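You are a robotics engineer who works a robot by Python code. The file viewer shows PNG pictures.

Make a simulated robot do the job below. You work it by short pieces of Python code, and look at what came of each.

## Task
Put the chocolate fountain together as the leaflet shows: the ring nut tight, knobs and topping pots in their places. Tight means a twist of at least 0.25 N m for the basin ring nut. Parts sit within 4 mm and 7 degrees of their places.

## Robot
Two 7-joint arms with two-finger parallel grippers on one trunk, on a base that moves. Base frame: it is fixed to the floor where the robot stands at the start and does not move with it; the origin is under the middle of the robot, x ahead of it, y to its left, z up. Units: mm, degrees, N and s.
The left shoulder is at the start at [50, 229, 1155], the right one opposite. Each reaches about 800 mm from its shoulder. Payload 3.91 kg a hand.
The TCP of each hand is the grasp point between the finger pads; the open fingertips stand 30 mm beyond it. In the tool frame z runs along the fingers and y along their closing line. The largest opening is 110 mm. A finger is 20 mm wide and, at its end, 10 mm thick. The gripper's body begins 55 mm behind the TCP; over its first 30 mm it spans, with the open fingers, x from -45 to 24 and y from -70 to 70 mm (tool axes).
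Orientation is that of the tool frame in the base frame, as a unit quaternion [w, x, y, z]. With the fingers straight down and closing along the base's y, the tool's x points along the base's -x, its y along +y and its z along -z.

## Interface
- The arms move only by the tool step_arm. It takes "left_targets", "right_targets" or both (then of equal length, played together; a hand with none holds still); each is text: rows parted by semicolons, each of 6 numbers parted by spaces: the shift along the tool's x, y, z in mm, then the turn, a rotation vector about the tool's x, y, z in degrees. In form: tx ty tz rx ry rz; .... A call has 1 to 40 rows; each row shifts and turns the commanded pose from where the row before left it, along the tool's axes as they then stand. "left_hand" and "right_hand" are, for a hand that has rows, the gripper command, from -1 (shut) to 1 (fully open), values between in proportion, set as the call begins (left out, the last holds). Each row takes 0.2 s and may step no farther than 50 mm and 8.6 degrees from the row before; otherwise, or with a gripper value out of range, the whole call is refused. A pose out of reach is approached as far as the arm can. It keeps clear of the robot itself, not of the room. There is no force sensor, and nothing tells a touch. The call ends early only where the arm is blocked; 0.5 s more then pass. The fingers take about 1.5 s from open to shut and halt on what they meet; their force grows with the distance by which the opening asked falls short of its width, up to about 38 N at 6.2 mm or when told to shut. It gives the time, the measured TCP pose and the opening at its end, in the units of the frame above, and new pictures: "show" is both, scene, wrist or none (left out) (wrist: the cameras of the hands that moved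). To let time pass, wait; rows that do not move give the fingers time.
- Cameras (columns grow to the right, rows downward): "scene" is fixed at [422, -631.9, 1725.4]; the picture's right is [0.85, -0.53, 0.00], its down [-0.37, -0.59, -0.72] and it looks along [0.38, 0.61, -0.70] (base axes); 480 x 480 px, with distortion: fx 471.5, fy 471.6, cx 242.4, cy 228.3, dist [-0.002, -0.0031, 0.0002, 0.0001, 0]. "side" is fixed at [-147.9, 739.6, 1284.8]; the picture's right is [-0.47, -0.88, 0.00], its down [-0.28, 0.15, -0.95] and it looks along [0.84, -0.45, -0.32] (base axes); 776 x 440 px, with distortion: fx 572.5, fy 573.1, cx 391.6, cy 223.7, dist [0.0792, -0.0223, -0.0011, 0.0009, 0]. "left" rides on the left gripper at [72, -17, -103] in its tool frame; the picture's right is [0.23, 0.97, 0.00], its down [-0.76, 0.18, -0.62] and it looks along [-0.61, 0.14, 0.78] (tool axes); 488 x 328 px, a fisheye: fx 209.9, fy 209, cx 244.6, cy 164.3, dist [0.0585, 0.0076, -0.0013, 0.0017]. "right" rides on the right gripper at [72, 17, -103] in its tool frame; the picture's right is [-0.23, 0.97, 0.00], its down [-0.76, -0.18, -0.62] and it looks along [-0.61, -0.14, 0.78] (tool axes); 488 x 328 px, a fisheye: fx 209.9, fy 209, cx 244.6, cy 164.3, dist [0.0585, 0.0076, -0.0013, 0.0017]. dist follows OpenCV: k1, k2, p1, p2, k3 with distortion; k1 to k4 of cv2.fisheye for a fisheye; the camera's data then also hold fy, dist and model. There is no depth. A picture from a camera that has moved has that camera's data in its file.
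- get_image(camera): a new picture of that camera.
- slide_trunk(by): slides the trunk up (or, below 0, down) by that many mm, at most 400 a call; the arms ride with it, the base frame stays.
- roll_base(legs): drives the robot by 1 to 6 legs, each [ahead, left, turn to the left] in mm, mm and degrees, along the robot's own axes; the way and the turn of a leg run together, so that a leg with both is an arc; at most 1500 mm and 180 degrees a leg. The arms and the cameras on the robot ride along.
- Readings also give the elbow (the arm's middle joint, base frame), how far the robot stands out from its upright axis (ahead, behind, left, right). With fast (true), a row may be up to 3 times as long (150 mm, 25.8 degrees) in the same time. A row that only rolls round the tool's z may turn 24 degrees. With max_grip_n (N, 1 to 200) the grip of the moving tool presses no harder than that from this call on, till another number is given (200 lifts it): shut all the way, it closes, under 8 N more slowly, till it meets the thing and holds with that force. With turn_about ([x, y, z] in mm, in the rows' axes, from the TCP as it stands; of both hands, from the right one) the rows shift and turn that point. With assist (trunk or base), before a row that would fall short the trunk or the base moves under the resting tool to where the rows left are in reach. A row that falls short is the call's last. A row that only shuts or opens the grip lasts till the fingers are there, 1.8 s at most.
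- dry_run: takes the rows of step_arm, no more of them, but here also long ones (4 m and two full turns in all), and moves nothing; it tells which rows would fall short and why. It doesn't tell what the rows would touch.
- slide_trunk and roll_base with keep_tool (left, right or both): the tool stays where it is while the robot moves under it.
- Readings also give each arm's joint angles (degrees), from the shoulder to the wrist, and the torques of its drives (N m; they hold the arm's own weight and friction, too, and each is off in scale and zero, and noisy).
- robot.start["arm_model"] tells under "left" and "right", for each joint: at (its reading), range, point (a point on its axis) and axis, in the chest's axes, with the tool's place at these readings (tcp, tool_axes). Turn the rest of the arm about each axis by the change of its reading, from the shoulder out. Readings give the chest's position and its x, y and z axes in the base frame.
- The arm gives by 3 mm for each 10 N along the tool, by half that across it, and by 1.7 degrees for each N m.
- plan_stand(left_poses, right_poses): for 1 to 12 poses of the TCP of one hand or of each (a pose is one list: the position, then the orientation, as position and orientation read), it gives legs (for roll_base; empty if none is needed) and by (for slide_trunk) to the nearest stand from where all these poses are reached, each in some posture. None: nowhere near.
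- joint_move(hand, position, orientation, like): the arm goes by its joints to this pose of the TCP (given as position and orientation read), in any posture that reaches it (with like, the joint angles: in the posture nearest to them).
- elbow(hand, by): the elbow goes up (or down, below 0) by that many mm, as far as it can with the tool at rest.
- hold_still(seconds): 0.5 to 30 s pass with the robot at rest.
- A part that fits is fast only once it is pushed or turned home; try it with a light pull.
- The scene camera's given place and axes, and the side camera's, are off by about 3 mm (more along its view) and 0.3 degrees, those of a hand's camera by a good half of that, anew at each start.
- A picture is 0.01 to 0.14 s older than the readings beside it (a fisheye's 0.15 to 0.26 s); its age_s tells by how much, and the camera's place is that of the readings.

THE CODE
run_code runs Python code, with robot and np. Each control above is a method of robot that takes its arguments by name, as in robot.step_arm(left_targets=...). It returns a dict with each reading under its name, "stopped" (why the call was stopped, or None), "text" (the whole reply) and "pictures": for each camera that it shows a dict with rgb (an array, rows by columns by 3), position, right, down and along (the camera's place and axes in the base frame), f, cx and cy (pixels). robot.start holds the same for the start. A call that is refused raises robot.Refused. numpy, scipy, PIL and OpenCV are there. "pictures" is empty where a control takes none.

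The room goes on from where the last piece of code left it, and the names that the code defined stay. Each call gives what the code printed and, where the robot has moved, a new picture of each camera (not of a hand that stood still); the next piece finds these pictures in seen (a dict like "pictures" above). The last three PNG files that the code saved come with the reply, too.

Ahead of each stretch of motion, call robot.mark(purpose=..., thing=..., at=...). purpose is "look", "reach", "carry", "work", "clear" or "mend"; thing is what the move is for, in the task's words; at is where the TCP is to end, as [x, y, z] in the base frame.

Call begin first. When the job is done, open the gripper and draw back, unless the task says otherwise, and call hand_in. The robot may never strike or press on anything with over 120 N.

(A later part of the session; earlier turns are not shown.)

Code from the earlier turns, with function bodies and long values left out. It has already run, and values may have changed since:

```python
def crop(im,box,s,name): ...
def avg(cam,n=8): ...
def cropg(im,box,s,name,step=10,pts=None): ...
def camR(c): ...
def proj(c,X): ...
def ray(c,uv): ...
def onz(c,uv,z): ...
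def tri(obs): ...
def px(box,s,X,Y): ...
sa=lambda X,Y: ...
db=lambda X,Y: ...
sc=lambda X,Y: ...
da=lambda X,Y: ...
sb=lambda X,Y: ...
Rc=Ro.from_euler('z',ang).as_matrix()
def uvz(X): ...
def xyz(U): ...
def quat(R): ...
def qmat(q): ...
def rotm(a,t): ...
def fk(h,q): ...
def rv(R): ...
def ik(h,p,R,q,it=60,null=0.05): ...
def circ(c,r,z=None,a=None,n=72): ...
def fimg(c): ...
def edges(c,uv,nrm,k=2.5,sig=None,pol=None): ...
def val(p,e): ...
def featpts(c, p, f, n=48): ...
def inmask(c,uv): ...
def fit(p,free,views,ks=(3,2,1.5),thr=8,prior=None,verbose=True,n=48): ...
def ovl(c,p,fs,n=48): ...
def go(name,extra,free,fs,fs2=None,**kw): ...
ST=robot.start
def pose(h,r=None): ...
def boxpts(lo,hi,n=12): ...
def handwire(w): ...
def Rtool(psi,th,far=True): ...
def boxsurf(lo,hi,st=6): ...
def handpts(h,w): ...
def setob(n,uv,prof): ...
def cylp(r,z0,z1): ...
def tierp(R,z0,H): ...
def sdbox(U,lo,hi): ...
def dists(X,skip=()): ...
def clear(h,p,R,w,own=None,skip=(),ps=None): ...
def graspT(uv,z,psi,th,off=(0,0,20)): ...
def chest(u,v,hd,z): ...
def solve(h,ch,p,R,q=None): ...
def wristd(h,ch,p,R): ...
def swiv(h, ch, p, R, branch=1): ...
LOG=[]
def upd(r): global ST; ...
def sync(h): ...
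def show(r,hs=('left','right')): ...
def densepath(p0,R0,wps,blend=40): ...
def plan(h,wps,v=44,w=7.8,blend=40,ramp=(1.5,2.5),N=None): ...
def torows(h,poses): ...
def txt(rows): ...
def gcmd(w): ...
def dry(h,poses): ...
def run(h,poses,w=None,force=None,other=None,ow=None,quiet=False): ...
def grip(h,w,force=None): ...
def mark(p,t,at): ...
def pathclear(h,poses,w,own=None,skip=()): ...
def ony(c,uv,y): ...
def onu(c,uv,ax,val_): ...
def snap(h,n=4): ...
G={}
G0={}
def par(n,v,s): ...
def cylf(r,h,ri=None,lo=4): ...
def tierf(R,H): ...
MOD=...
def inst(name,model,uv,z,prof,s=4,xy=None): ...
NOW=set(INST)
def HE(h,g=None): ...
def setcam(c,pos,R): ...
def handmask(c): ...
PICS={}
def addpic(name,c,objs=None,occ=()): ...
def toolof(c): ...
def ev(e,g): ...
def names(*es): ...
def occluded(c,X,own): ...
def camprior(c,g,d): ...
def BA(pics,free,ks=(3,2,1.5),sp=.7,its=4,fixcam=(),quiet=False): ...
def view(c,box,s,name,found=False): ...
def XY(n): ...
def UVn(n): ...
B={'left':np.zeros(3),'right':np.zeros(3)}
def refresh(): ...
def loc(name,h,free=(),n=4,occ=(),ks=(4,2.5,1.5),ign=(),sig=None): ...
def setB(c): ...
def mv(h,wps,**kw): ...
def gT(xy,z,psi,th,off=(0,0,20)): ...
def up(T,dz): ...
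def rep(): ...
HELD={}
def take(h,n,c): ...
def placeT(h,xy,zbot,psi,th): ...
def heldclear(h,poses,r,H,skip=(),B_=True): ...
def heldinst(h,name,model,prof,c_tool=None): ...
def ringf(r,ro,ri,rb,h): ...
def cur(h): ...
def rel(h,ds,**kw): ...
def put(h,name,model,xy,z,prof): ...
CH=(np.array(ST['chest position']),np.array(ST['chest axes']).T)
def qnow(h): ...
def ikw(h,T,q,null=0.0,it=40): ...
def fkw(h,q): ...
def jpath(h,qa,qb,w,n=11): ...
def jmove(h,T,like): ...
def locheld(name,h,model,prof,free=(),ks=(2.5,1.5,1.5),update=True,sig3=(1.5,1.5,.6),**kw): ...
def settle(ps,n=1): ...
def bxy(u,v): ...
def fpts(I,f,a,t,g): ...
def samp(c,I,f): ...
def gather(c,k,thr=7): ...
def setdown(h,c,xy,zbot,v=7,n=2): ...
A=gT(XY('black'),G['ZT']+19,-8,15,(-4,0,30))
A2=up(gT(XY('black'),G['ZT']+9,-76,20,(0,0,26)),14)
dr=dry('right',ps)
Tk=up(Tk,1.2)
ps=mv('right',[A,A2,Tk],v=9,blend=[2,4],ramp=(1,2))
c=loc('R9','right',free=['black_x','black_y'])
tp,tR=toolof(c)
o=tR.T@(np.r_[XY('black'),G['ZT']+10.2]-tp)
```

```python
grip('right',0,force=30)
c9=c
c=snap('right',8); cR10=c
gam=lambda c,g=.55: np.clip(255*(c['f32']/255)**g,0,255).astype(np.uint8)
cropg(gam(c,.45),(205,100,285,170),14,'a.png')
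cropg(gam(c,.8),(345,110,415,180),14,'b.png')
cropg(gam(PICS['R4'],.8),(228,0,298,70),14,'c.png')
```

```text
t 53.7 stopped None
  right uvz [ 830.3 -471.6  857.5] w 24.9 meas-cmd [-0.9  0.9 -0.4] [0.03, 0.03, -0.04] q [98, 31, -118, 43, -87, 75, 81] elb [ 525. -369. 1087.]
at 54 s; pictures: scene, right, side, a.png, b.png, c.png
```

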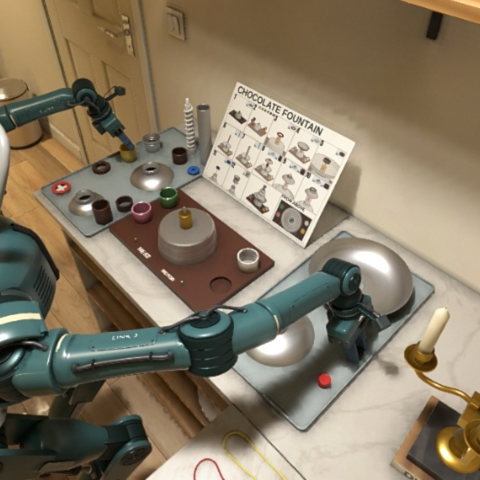

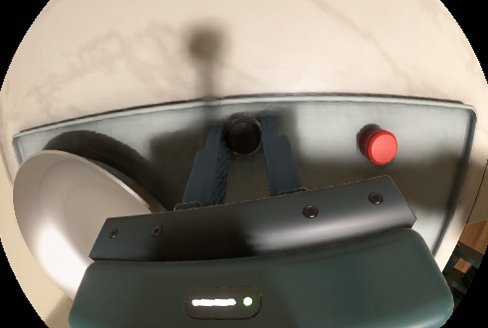

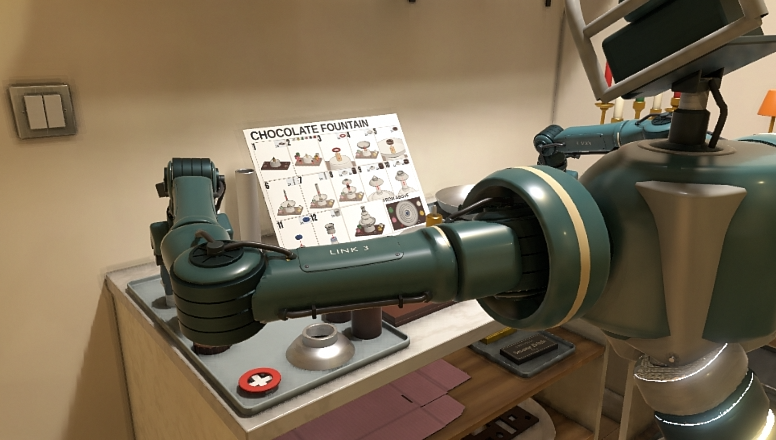

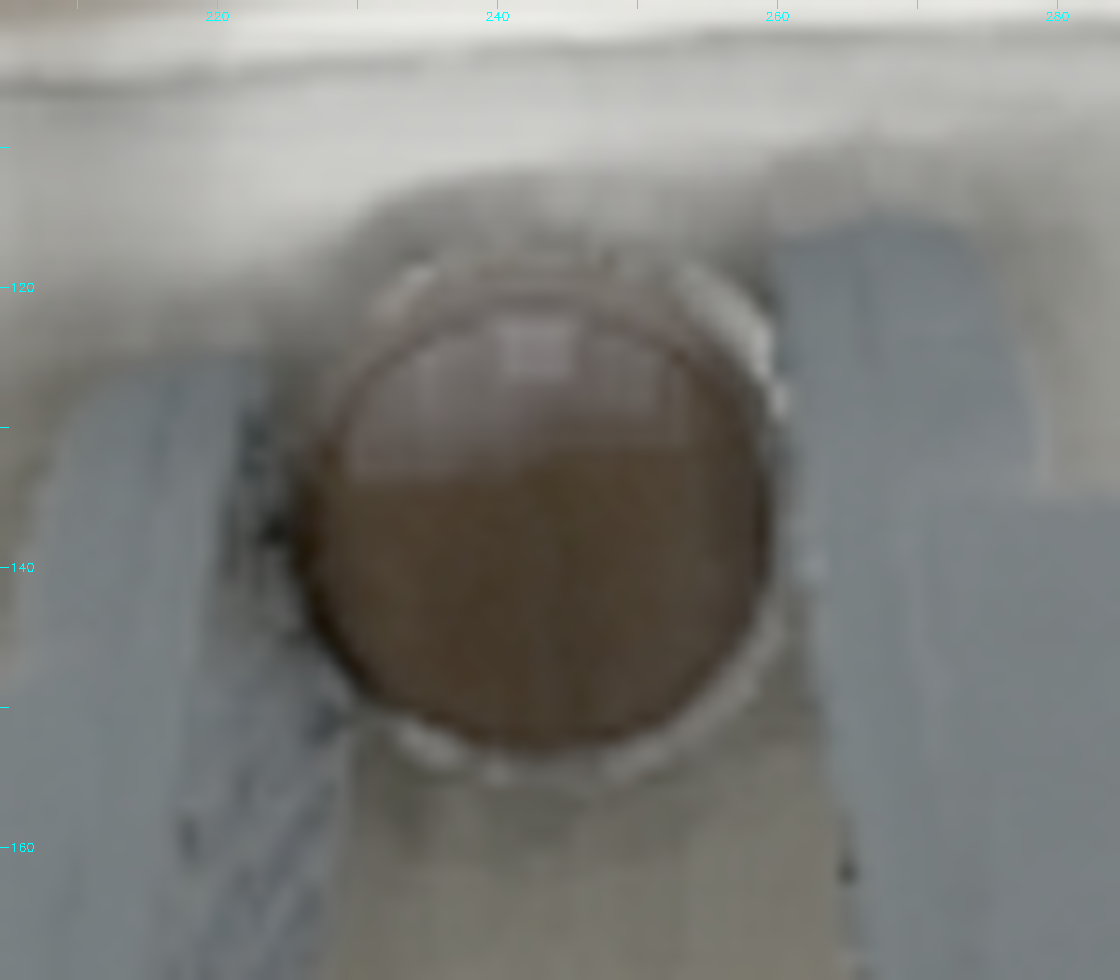

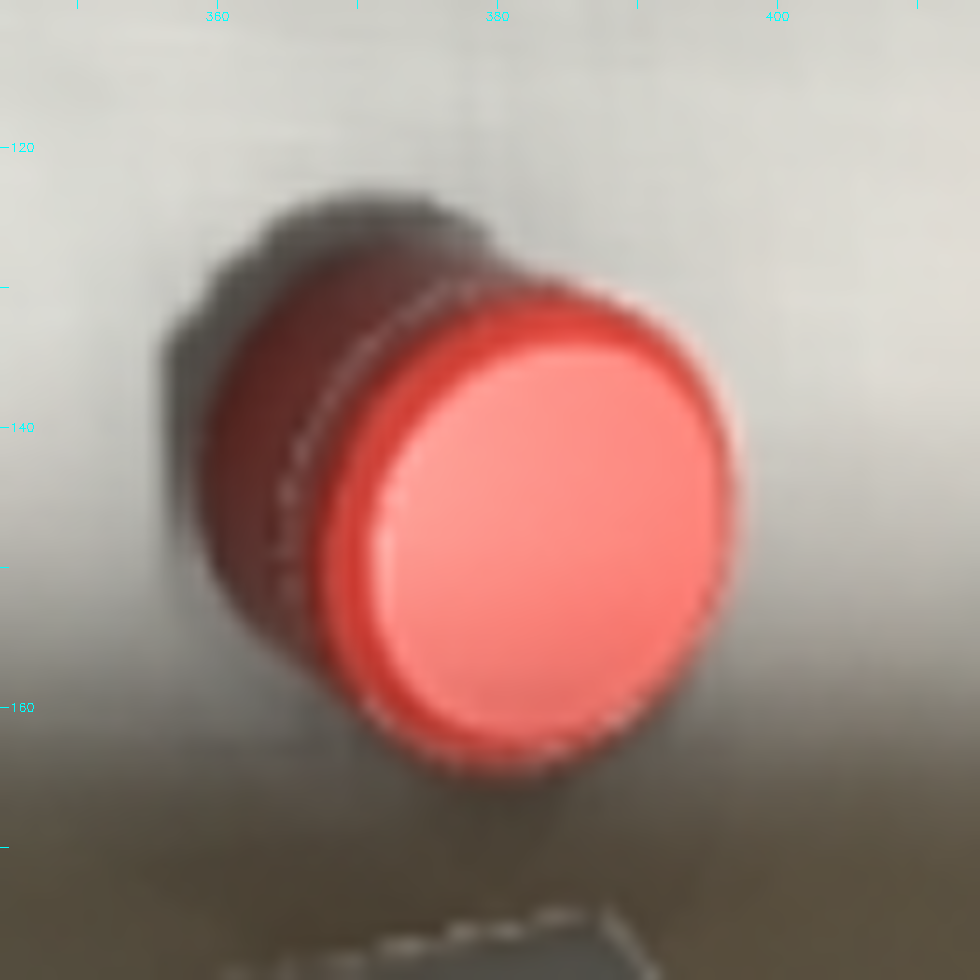

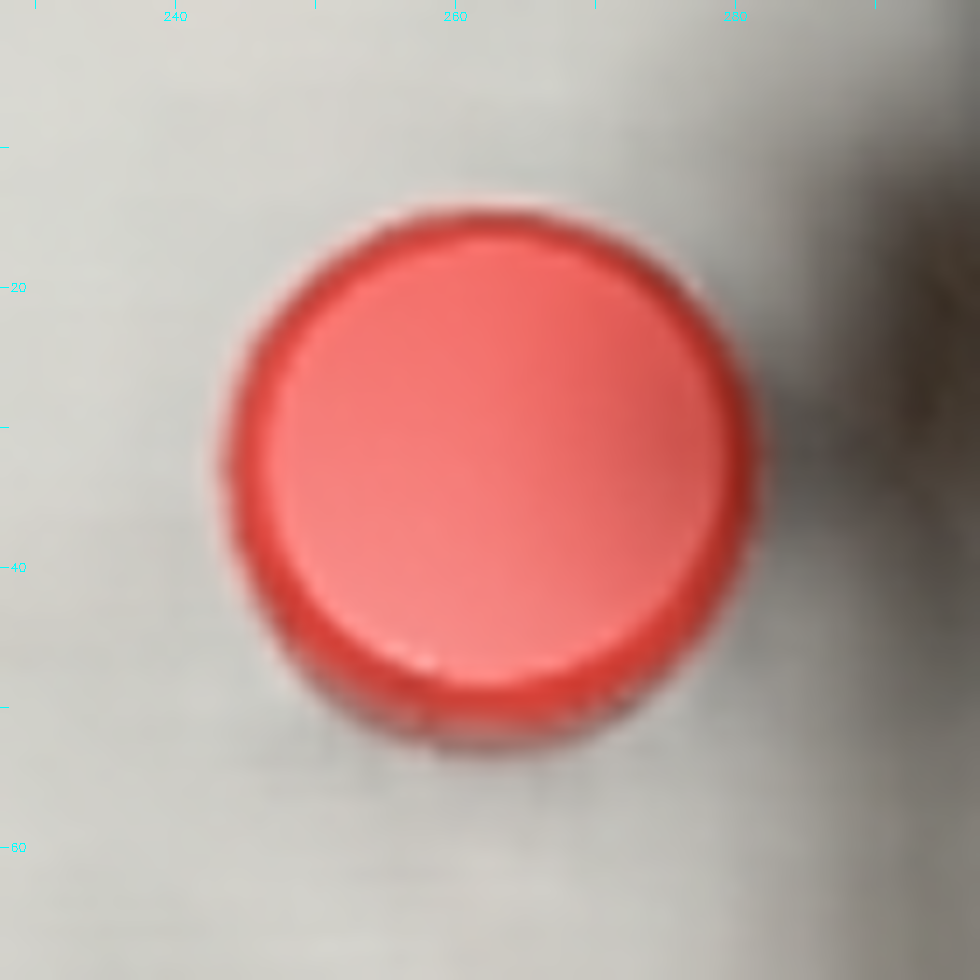

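```python
par('rkt',10.7,1);par('hkt',17,1.5)
MOD['knob']=[('far','rk','hk'),('near','rk','0'),('sil','rk','2','hk-2'),('in','rkt','hkt')]
for k in ('R7','R8','R9'): PICS[k]['ign']={'black'} if k=='R8' else set()
sd=BA([k for k in PICS if k[0] in 'RSD'],[k for k in G if k in('rk','hk','rkt','hkt','red_x','red_y','black_x','black_y','basin_x','basin_y','Rbas','hbas','rbh')],ks=(2,1.5,1.2),its=3); print({k:round(G[k],2) for k in('rk','hk','rkt','hkt')},UVn('black'),UVn('red'))
c=PICS['R9']; take('right','black',c)
knobp=[(13,0,16)]
c=locheld('R10','right','knob',knobp,sig3=(1,1,.05),n=8)
def wire(c,X,rz,n=40): return [proj(c,circ(np.array(X)+[0,0,z],r,n=n)) for r,z in rz]
cropg(gam(c,.45),(205,100,285,170),14,'a.png',pts=wire(c,c['heldX'],[(G['rk'],0),(G['rk'],G['hk']),(G['rkt'],G['hkt'])]))
cropg(gam(c,.8),(345,110,415,180),14,'b.png',pts=wire(c,np.r_[XY('red'),G['ZT']],[(G['rk'],0),(G['rk'],G['hk']),(G['rkt'],G['hkt'])]))
```

```text
S0 n 875 med 0.18 dev [-3.7, 0.07, -0.22, 0.01, -0.05, -0.25] sd [1.17, 0.67, 1.24]
D0 n 1035 med 0.19 dev [3.26, 3.4, -1.63, -0.13, 0.09, -0.12] sd [0.49, 0.43, 0.66]
R2 n 678 med 0.17 dev [-0.1, 0.61, -0.5, 0.03, -0.07, -0.07] sd [0.4, 0.33, 0.27]
R0 n 361 med 0.18 dev [0.12, 0.39, -0.2, 0.06, -0.04, 0.07] sd [0.58, 0.6, 0.52]
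R3 n 539 med 0.13 dev [0.85, -1.34, 0.88, 0.05, -0.01, -0.05] sd [0.26, 0.16, 0.18]
R4 n 461 med 0.14 dev [-0.53, -0.22, -0.4, 0.1, -0.02, 0.07] sd [0.18, 0.15, 0.14]
R5 n 346 med 0.15 dev [-0.24, 0.68, 0.0, 0.01, 0.02, -0.02] sd [0.16, 0.15, 0.13]
R6 n 272 med 0.13 dev [0.11, -0.56, 0.12, 0.02, 0.02, -0.06] sd [0.17, 0.15, 0.13]
R7 n 156 med 0.23 dev [-1.08, -0.34, 1.12, 0.05, -0.03, 0.12] sd [0.34, 0.33, 0.37]
R8 n 79 med 0.23 dev [-0.63, 0.46, -0.17, -0.02, -0.07, 0.09] sd [0.36, 0.4, 0.41]
R9 n 152 med 0.26 dev [-0.57, -0.75, -0.25, -0.01, -0.0, -0.02] sd [0.33, 0.26, 0.28]
{'rk': np.float64(12.61), 'hk': np.float64(15.48), 'rkt': np.float64(10.69), 'hkt': np.float64(17.46)} [ 832.3 -481.6] [ 730.2 -472.8]
held offset [-2.6 -0.8 35.1]
R10 n 108 med 0.19 dev [-0.46, -0.8, -0.4, -0.01, 0.02, -0.06] sd [0.35, 0.23, 0.21]
  true-cmd [-1.22, -0.06, -1.23] [-0.01, -0.01, -0.06] B [-1.01, 0.06, -1.25]
  held at uvz [832.15, -481.68, 822.8] in tool [-2.69, -0.73, 35.04] was [-2.58, -0.77, 35.08]
at 54 s; pictures: a.png, b.png
```

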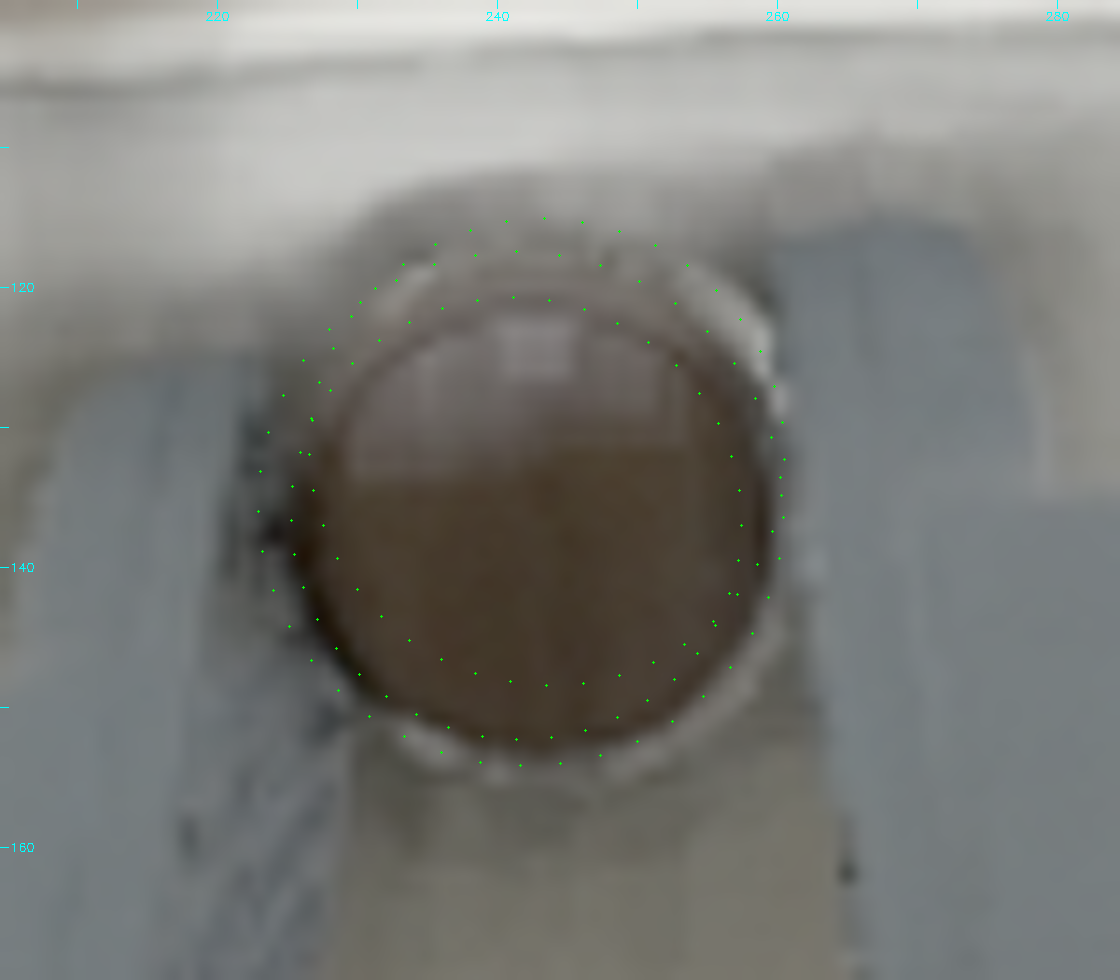

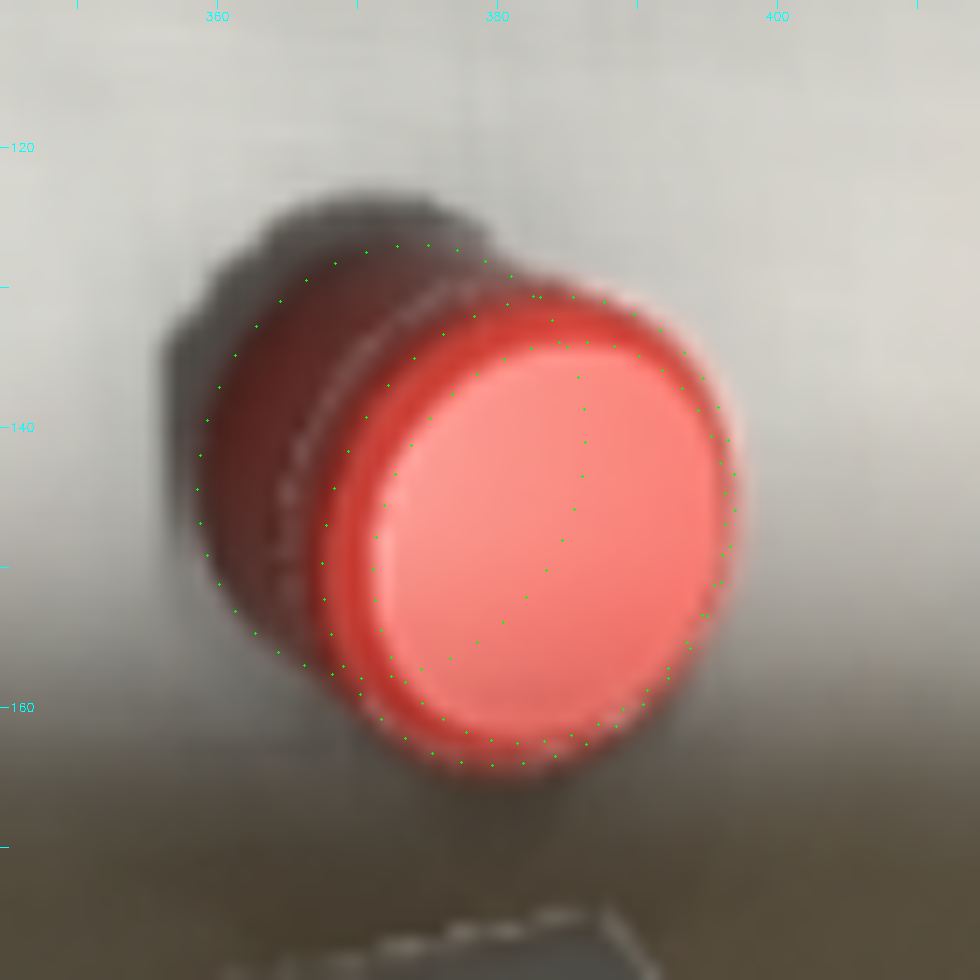

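```python
setB(c); HELD['right']['o']=np.array([-3.4,0.1,35.3])
T=placeT('right',XY('pinM'),G['zpin']+5,-5,20); c0=cur('right')
ps=mv('right',[up(c0,70),up(T,45),T],v=42,blend=[30,35])
pc=pathclear('right',ps,25);hc=min(heldclear('right',ps[1:-2],13,17));dr=dry('right',ps); print(len(ps),pc,hc,dr)
if pc[0]>8 and hc[0]>8 and dr.startswith('every'):
    mark('carry','black knob',T[0]-[0,0,16])
    run('right',settle(ps,2))
    c=locheld('R11','right','knob',knobp,sig3=(.8,.8,.1),n=8,update=False); print('pin-held',XY('pinM')-c['heldX'][:2]); view(c,(0,0,488,240),3,'a.png')
    tp,tR=toolof(c)
    cropg(gam(c,.45),(205,100,285,170),14,'b.png',pts=wire(c,tp+tR@HELD['right']['o'],[(G['rk'],G['hk']),(G['rkt'],G['hkt'])]))
```

```text
15 (31.6, 'fin-tierL', 5) (27.6, 'tierL', 4) every row is in reach
t 57.2 stopped None
  right uvz [665.  -79.4 889.9] w 24.4 meas-cmd [0.5 0.3 0.4] [-0.03, 0.17, -0.25] q [114, 27, -112, 122, -98, 69, 90] elb [ 522. -348. 1161.]
R11 n 373 med 0.15 dev [0.08, 0.96, -0.08, -0.03, -0.07, 0.03] sd [0.21, 0.19, 0.12]
  true-cmd [0.24, 0.79, -0.29] [-0.03, 0.03, -0.21] B [-1.22, -0.06, -1.23]
  held at uvz [673.19, -79.85, 854.85] in tool [-3.9, 0.24, 35.11] was [-3.4, 0.1, 35.3]
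pin-held [-0.9 -0.6]
at 57 s; pictures: scene, right, side, a.png, b.png
```

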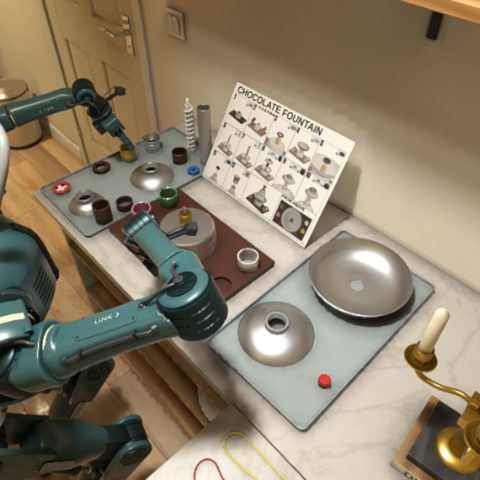

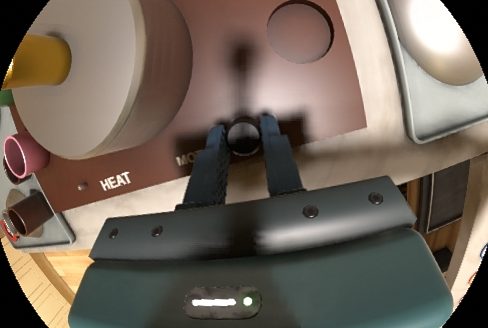

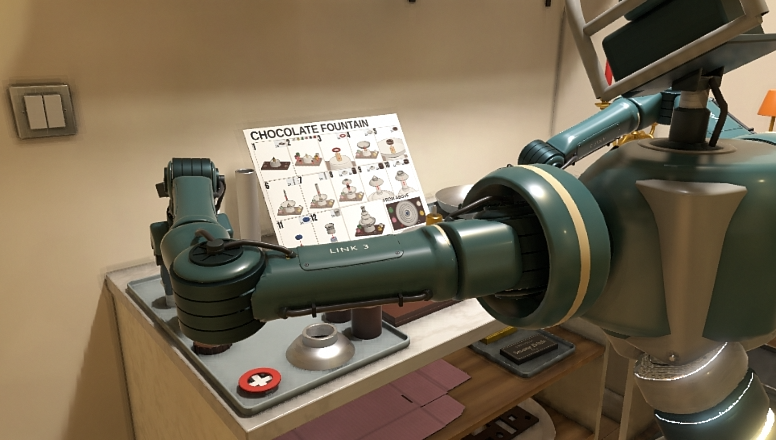

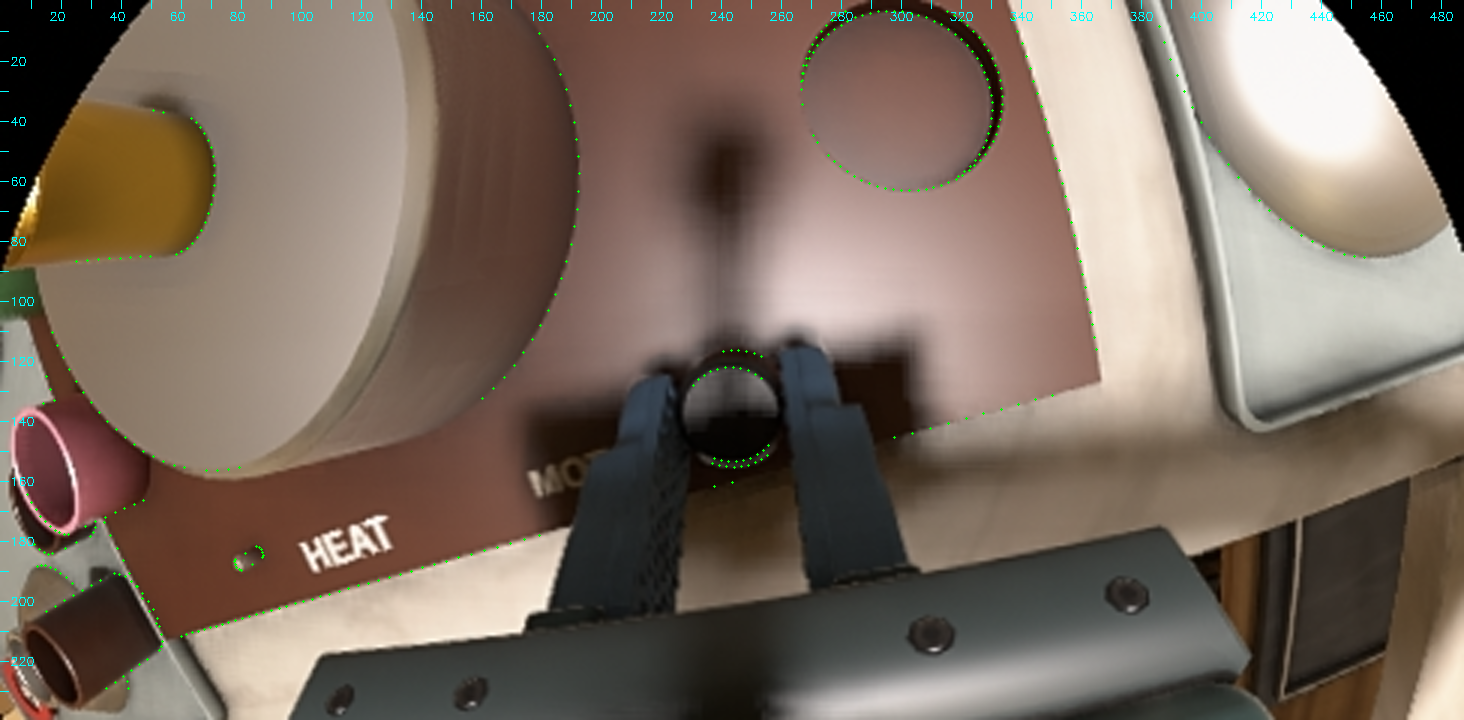

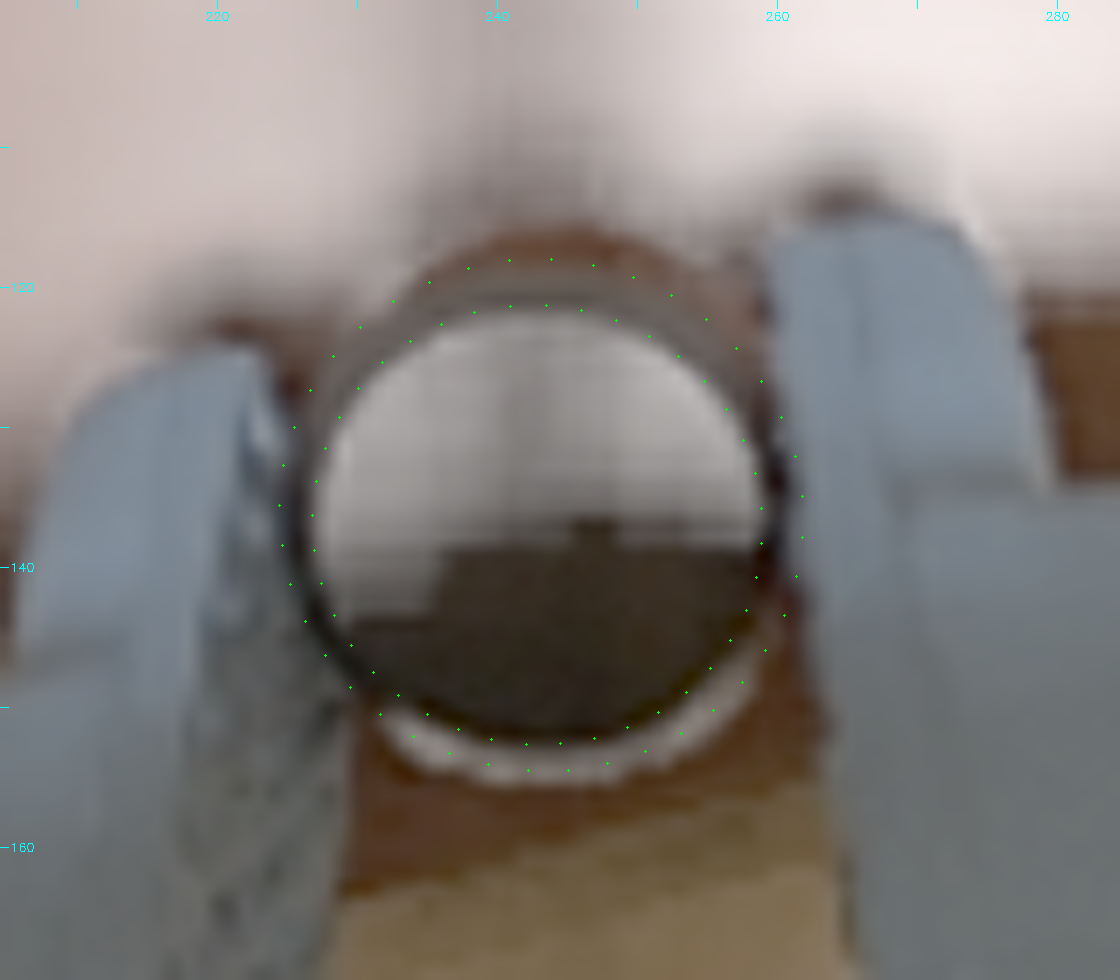

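```python
HELD['right']['o']=c['heldo']; setB(c)
setdown('right',c,XY('pinM'),G['zpin']-4.5,v=5,n=1)
c=locheld('R12','right','knob',knobp,sig3=(.8,.8,.5),update=False); print('pin-held',XY('pinM')-c['heldX'][:2],c['heldX'][2]-G['ZB'],ST['right_joint torques'])
cropg(gam(c,.45),(205,100,285,170),14,'b.png',pts=wire(c,c['heldX'],[(G['rk'],G['hk']),(G['rkt'],G['hkt'])]))
```

```text
down [-0.9 -0.6] -10.4 (34.9, 'fin-post', 0)
t 58.3 stopped None
  right uvz [664.7 -79.3 878.2] w 24.4 meas-cmd [ 1.   0.9 -0.8] [-0.14, 0.16, -0.27] q [112, 26, -112, 122, -100, 69, 91] elb [ 524. -347. 1157.]
R12 n 324 med 0.14 dev [-0.45, 0.1, 0.53, 0.02, -0.04, 0.04] sd [0.21, 0.19, 0.11]
  true-cmd [0.43, 0.8, -0.01] [-0.07, 0.11, -0.19] B [0.24, 0.79, -0.29]
  held at uvz [672.33, -80.31, 844.85] in tool [-3.78, 0.25, 34.95] was [-3.9, 0.24, 35.11]
pin-held [-0.2  0. ] 7.183404113063943 [12.86, -0.02, 5.73, -1.34, -0.27, 0.06, -0.22]
at 58 s; pictures: scene, right, side, b.png
```

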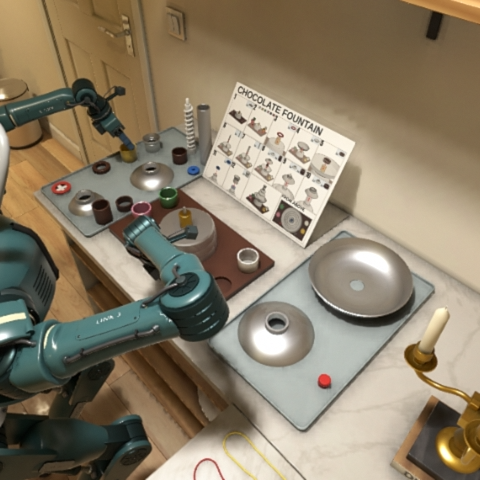

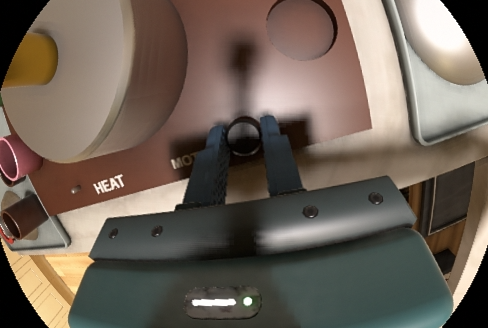

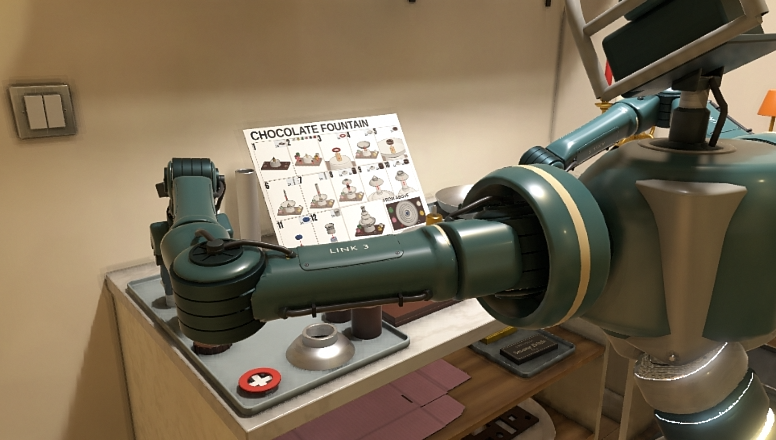

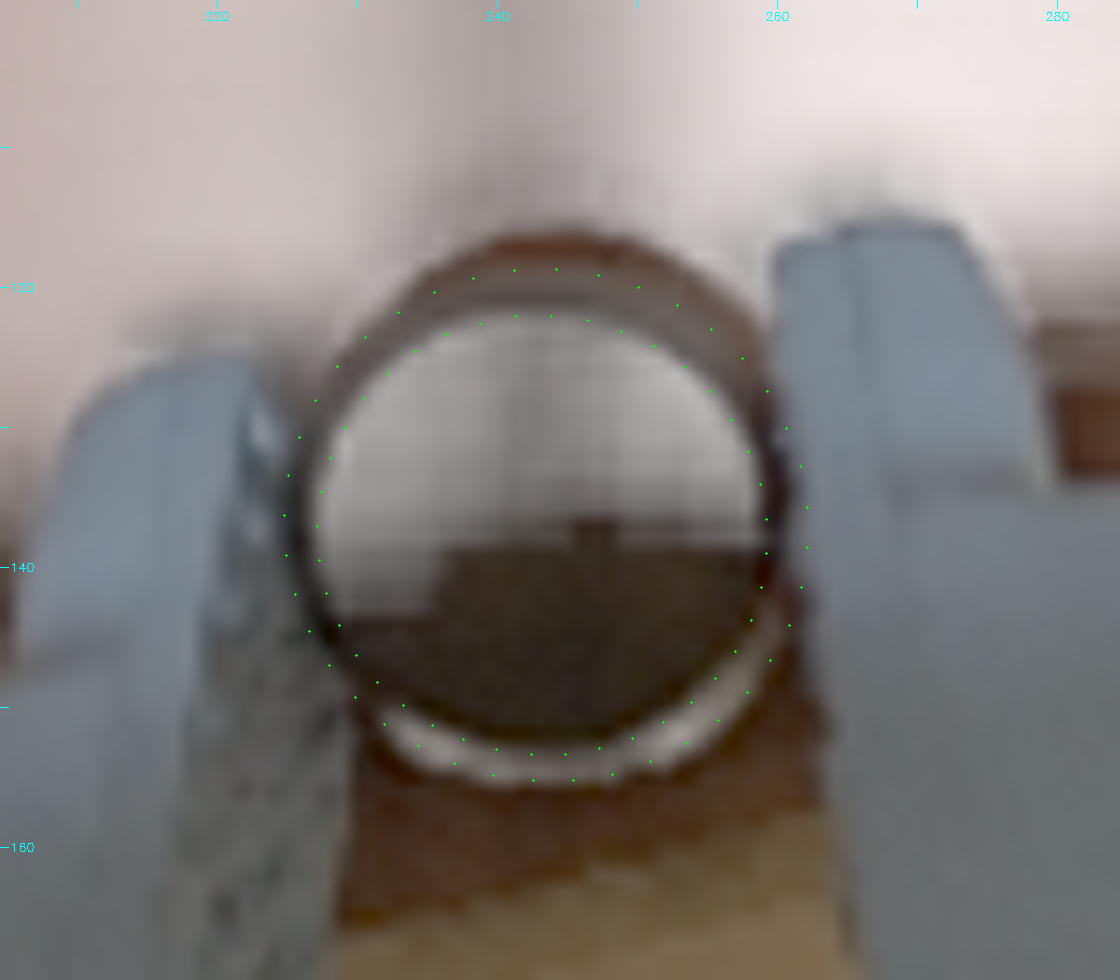

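```python
mark('work','black knob',cur('right')[0]-[0,0,7])
run('right',settle(rel('right',[[0,0,-12]],v=5,ramp=(1,1.5)),1))
c=locheld('R13','right','knob',knobp,sig3=(.8,.8,.7),update=False); print('pin-held',XY('pinM')-c['heldX'][:2],c['heldX'][2]-G['ZB'],ST['right_joint torques'])
cropg(gam(c,.45),(205,100,285,170),14,'b.png',pts=wire(c,c['heldX'],[(G['rk'],G['hk']),(G['rkt'],G['hkt'])]))
```

```text
t 59.4 stopped None
  right uvz [664.7 -79.9 874.5] w 24.4 meas-cmd [1.2 0.3 7.5] [0.13, -0.29, -0.34] q [112, 26, -113, 122, -102, 68, 92] elb [ 527. -348. 1154.]
R13 n 309 med 0.15 dev [-0.67, 0.29, -0.56, 0.04, 0.03, 0.01] sd [0.22, 0.19, 0.11]
  true-cmd [0.18, 0.88, 6.09] [0.15, -0.27, -0.25] B [0.24, 0.79, -0.29]
  held at uvz [672.26, -80.17, 839.15] in tool [-3.82, 0.31, 34.79] was [-3.9, 0.24, 35.11]
pin-held [-0.1 -0.1] 1.479967269406302 [7.95, -0.96, 1.85, -0.87, 0.2, -0.25, -0.25]
at 59 s; pictures: scene, right, side, b.png
```

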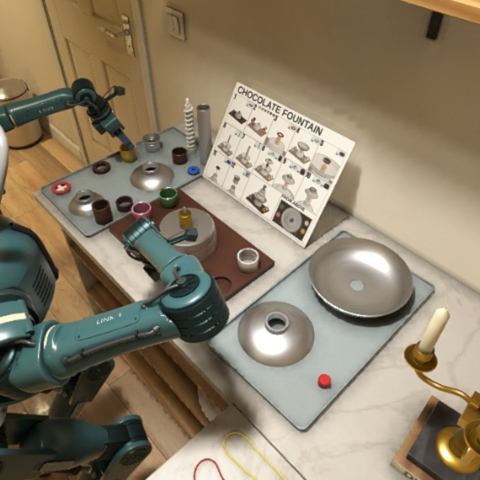

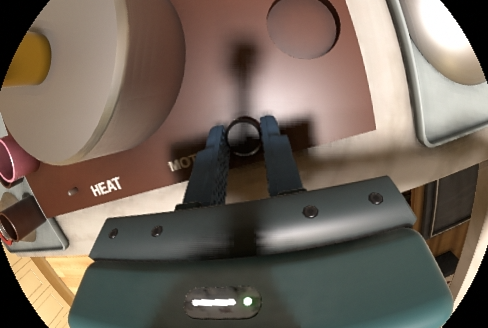

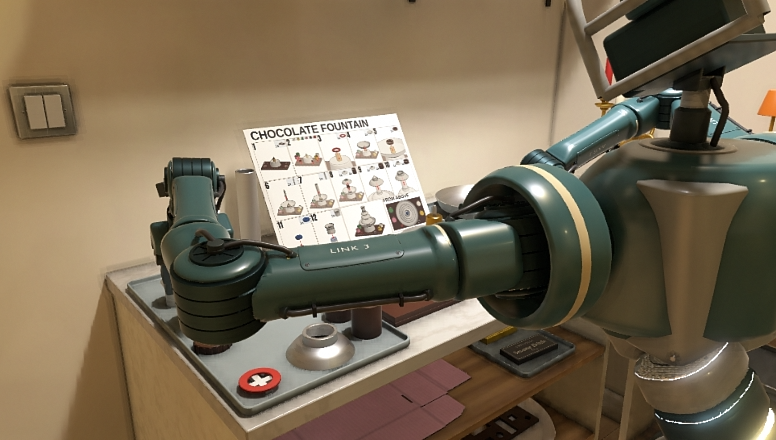

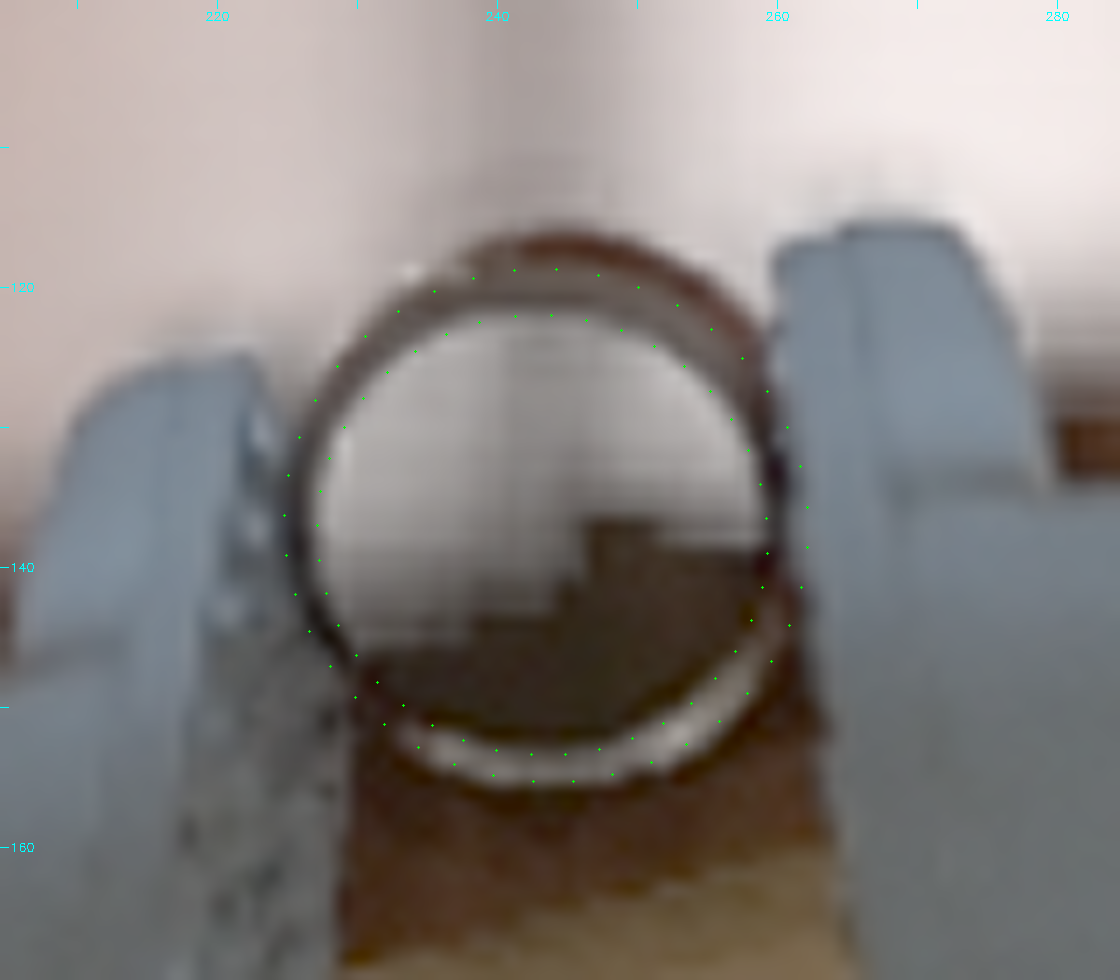

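```python
run('right',settle(rel('right',[[0,0,8.5]],v=6,ramp=(1,1)),2))
c=locheld('R14','right','knob',knobp,sig3=(.8,.8,.7),update=False); print('pin-held',XY('pinM')-c['heldX'][:2],c['heldX'][2]-G['ZB'],ST['right_joint torques'])
```

```text
t 60.5 stopped None
  right uvz [662.9 -78.8 874.7] w 24.4 meas-cmd [-0.8  1.  -0.8] [0.2, 0.05, -0.21] q [112, 26, -113, 122, -101, 69, 92] elb [ 525. -345. 1149.]
R14 n 310 med 0.13 dev [0.24, -0.31, -1.19, 0.0, -0.0, 0.01] sd [0.21, 0.19, 0.11]
  true-cmd [0.04, 0.68, -1.56] [0.17, -0.0, -0.25] B [0.24, 0.79, -0.29]
  held at uvz [672.01, -80.3, 839.99] in tool [-3.72, 0.31, 34.79] was [-3.9, 0.24, 35.11]
pin-held [0.1 0.1] 2.319043845385977 [13.05, 0.44, 6.28, -1.86, -0.47, 0.01, -0.32]
at 61 s; pictures: scene, side
```

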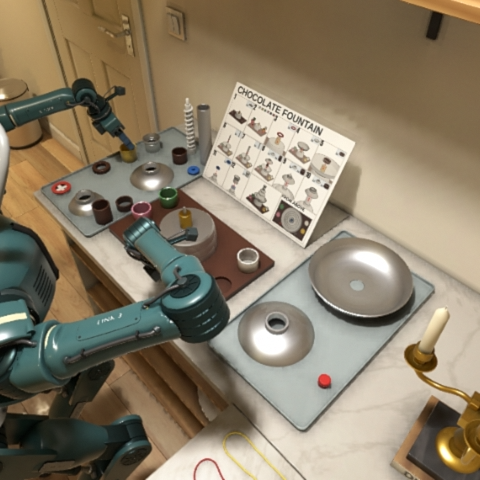

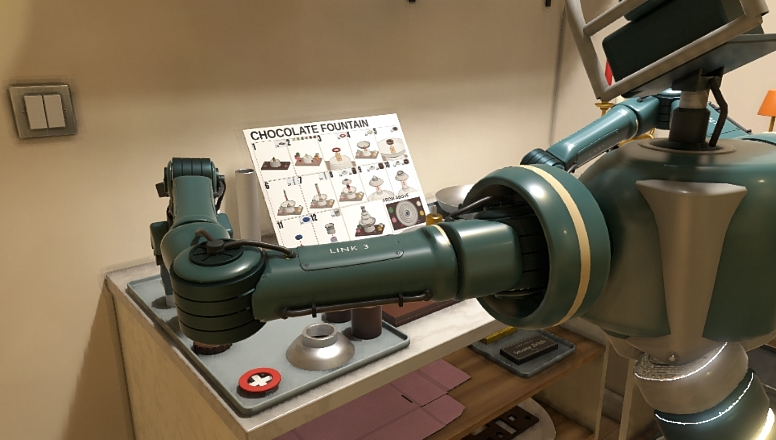

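```python
_dists=dists
def dists(X,skip=()):
    o=_dists(X,skip); U=X@Rc
    rims=[([615,-510,815],[1125,-502,834]),([615,-238,815],[1125,-230,834]),([616,-510,815],[625,-230,834]),([590,226,815],[1105,236,834]),([590,497,815],[1105,507,834]),([590,226,815],[603,507,834])]
    o['rim']=np.min([sdbox(U,a,b) for a,b in rims],0); return o
B['right']=np.array([.2,.7,-.3])
mark('clear','black knob',cur('right')[0]+[0,0,55])
grip('right',35); put('right','blackP','knob',XY('pinM'),'ZB+1.3',knobp); NOW.discard('pinM')
Tk=gT(XY('red'),G['ZT']+10.5,52,15,(0,0,26)); c0=cur('right')
ps1=mv('right',[up(c0,55),up(Tk,85),up(Tk,30)],blend=[25,40])
pc=pathclear('right',ps1[1:],35,own='red');dr=dry('right',ps1);print(len(ps1),pc,dr,clear('right',*Tk,35,own='red'),(Tk[0]+Tk[1]@[-10,0,30])[2])
if pc[0]>8 and dr.startswith('every'):
    mark('reach','red knob',Tk[0]); run('right',settle(ps1))
    c=loc('R15','right',free=['red_x','red_y']); view(c,(0,0,488,240),3,'a.png')
    cropg(c['rgb'],(0,0,488,240),3,'b.png',pts=[proj(c,xyz(np.linspace([620,v,833],[900,v,833],40))) for v in(-502,-510)])
```

```text
t 61.3 stopped None
  right uvz [665.2 -80.2 874. ] w 34.7 meas-cmd [ 1.7  0.1 -1.5] [0.34, 0.08, -0.31] q [112, 27, -112, 122, -101, 69, 92] elb [ 524. -347. 1154.]
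14 (23.8, 'fin-rim', 12) every row is in reach (3.971322702451666, 'fin-rim') 826.989097474433
t 64.5 stopped None
  right uvz [ 725.  -479.3  887.3] w 34.7 meas-cmd [-0.6 -0.6 -1.6] [0.07, -0.21, -0.05] q [105, 60, -111, 66, -67, 78, -61] elb [ 400. -464. 1090.]
R15 n 174 med 0.12 dev [-0.78, 0.22, 1.56, 0.05, 0.02, 0.04] sd [0.33, 0.33, 0.29]
  true-cmd [-1.58, 0.03, 0.29] [0.09, -0.16, -0.02] B [0.2, 0.7, -0.3]
at 65 s; pictures: scene, right, side, a.png, b.png
```

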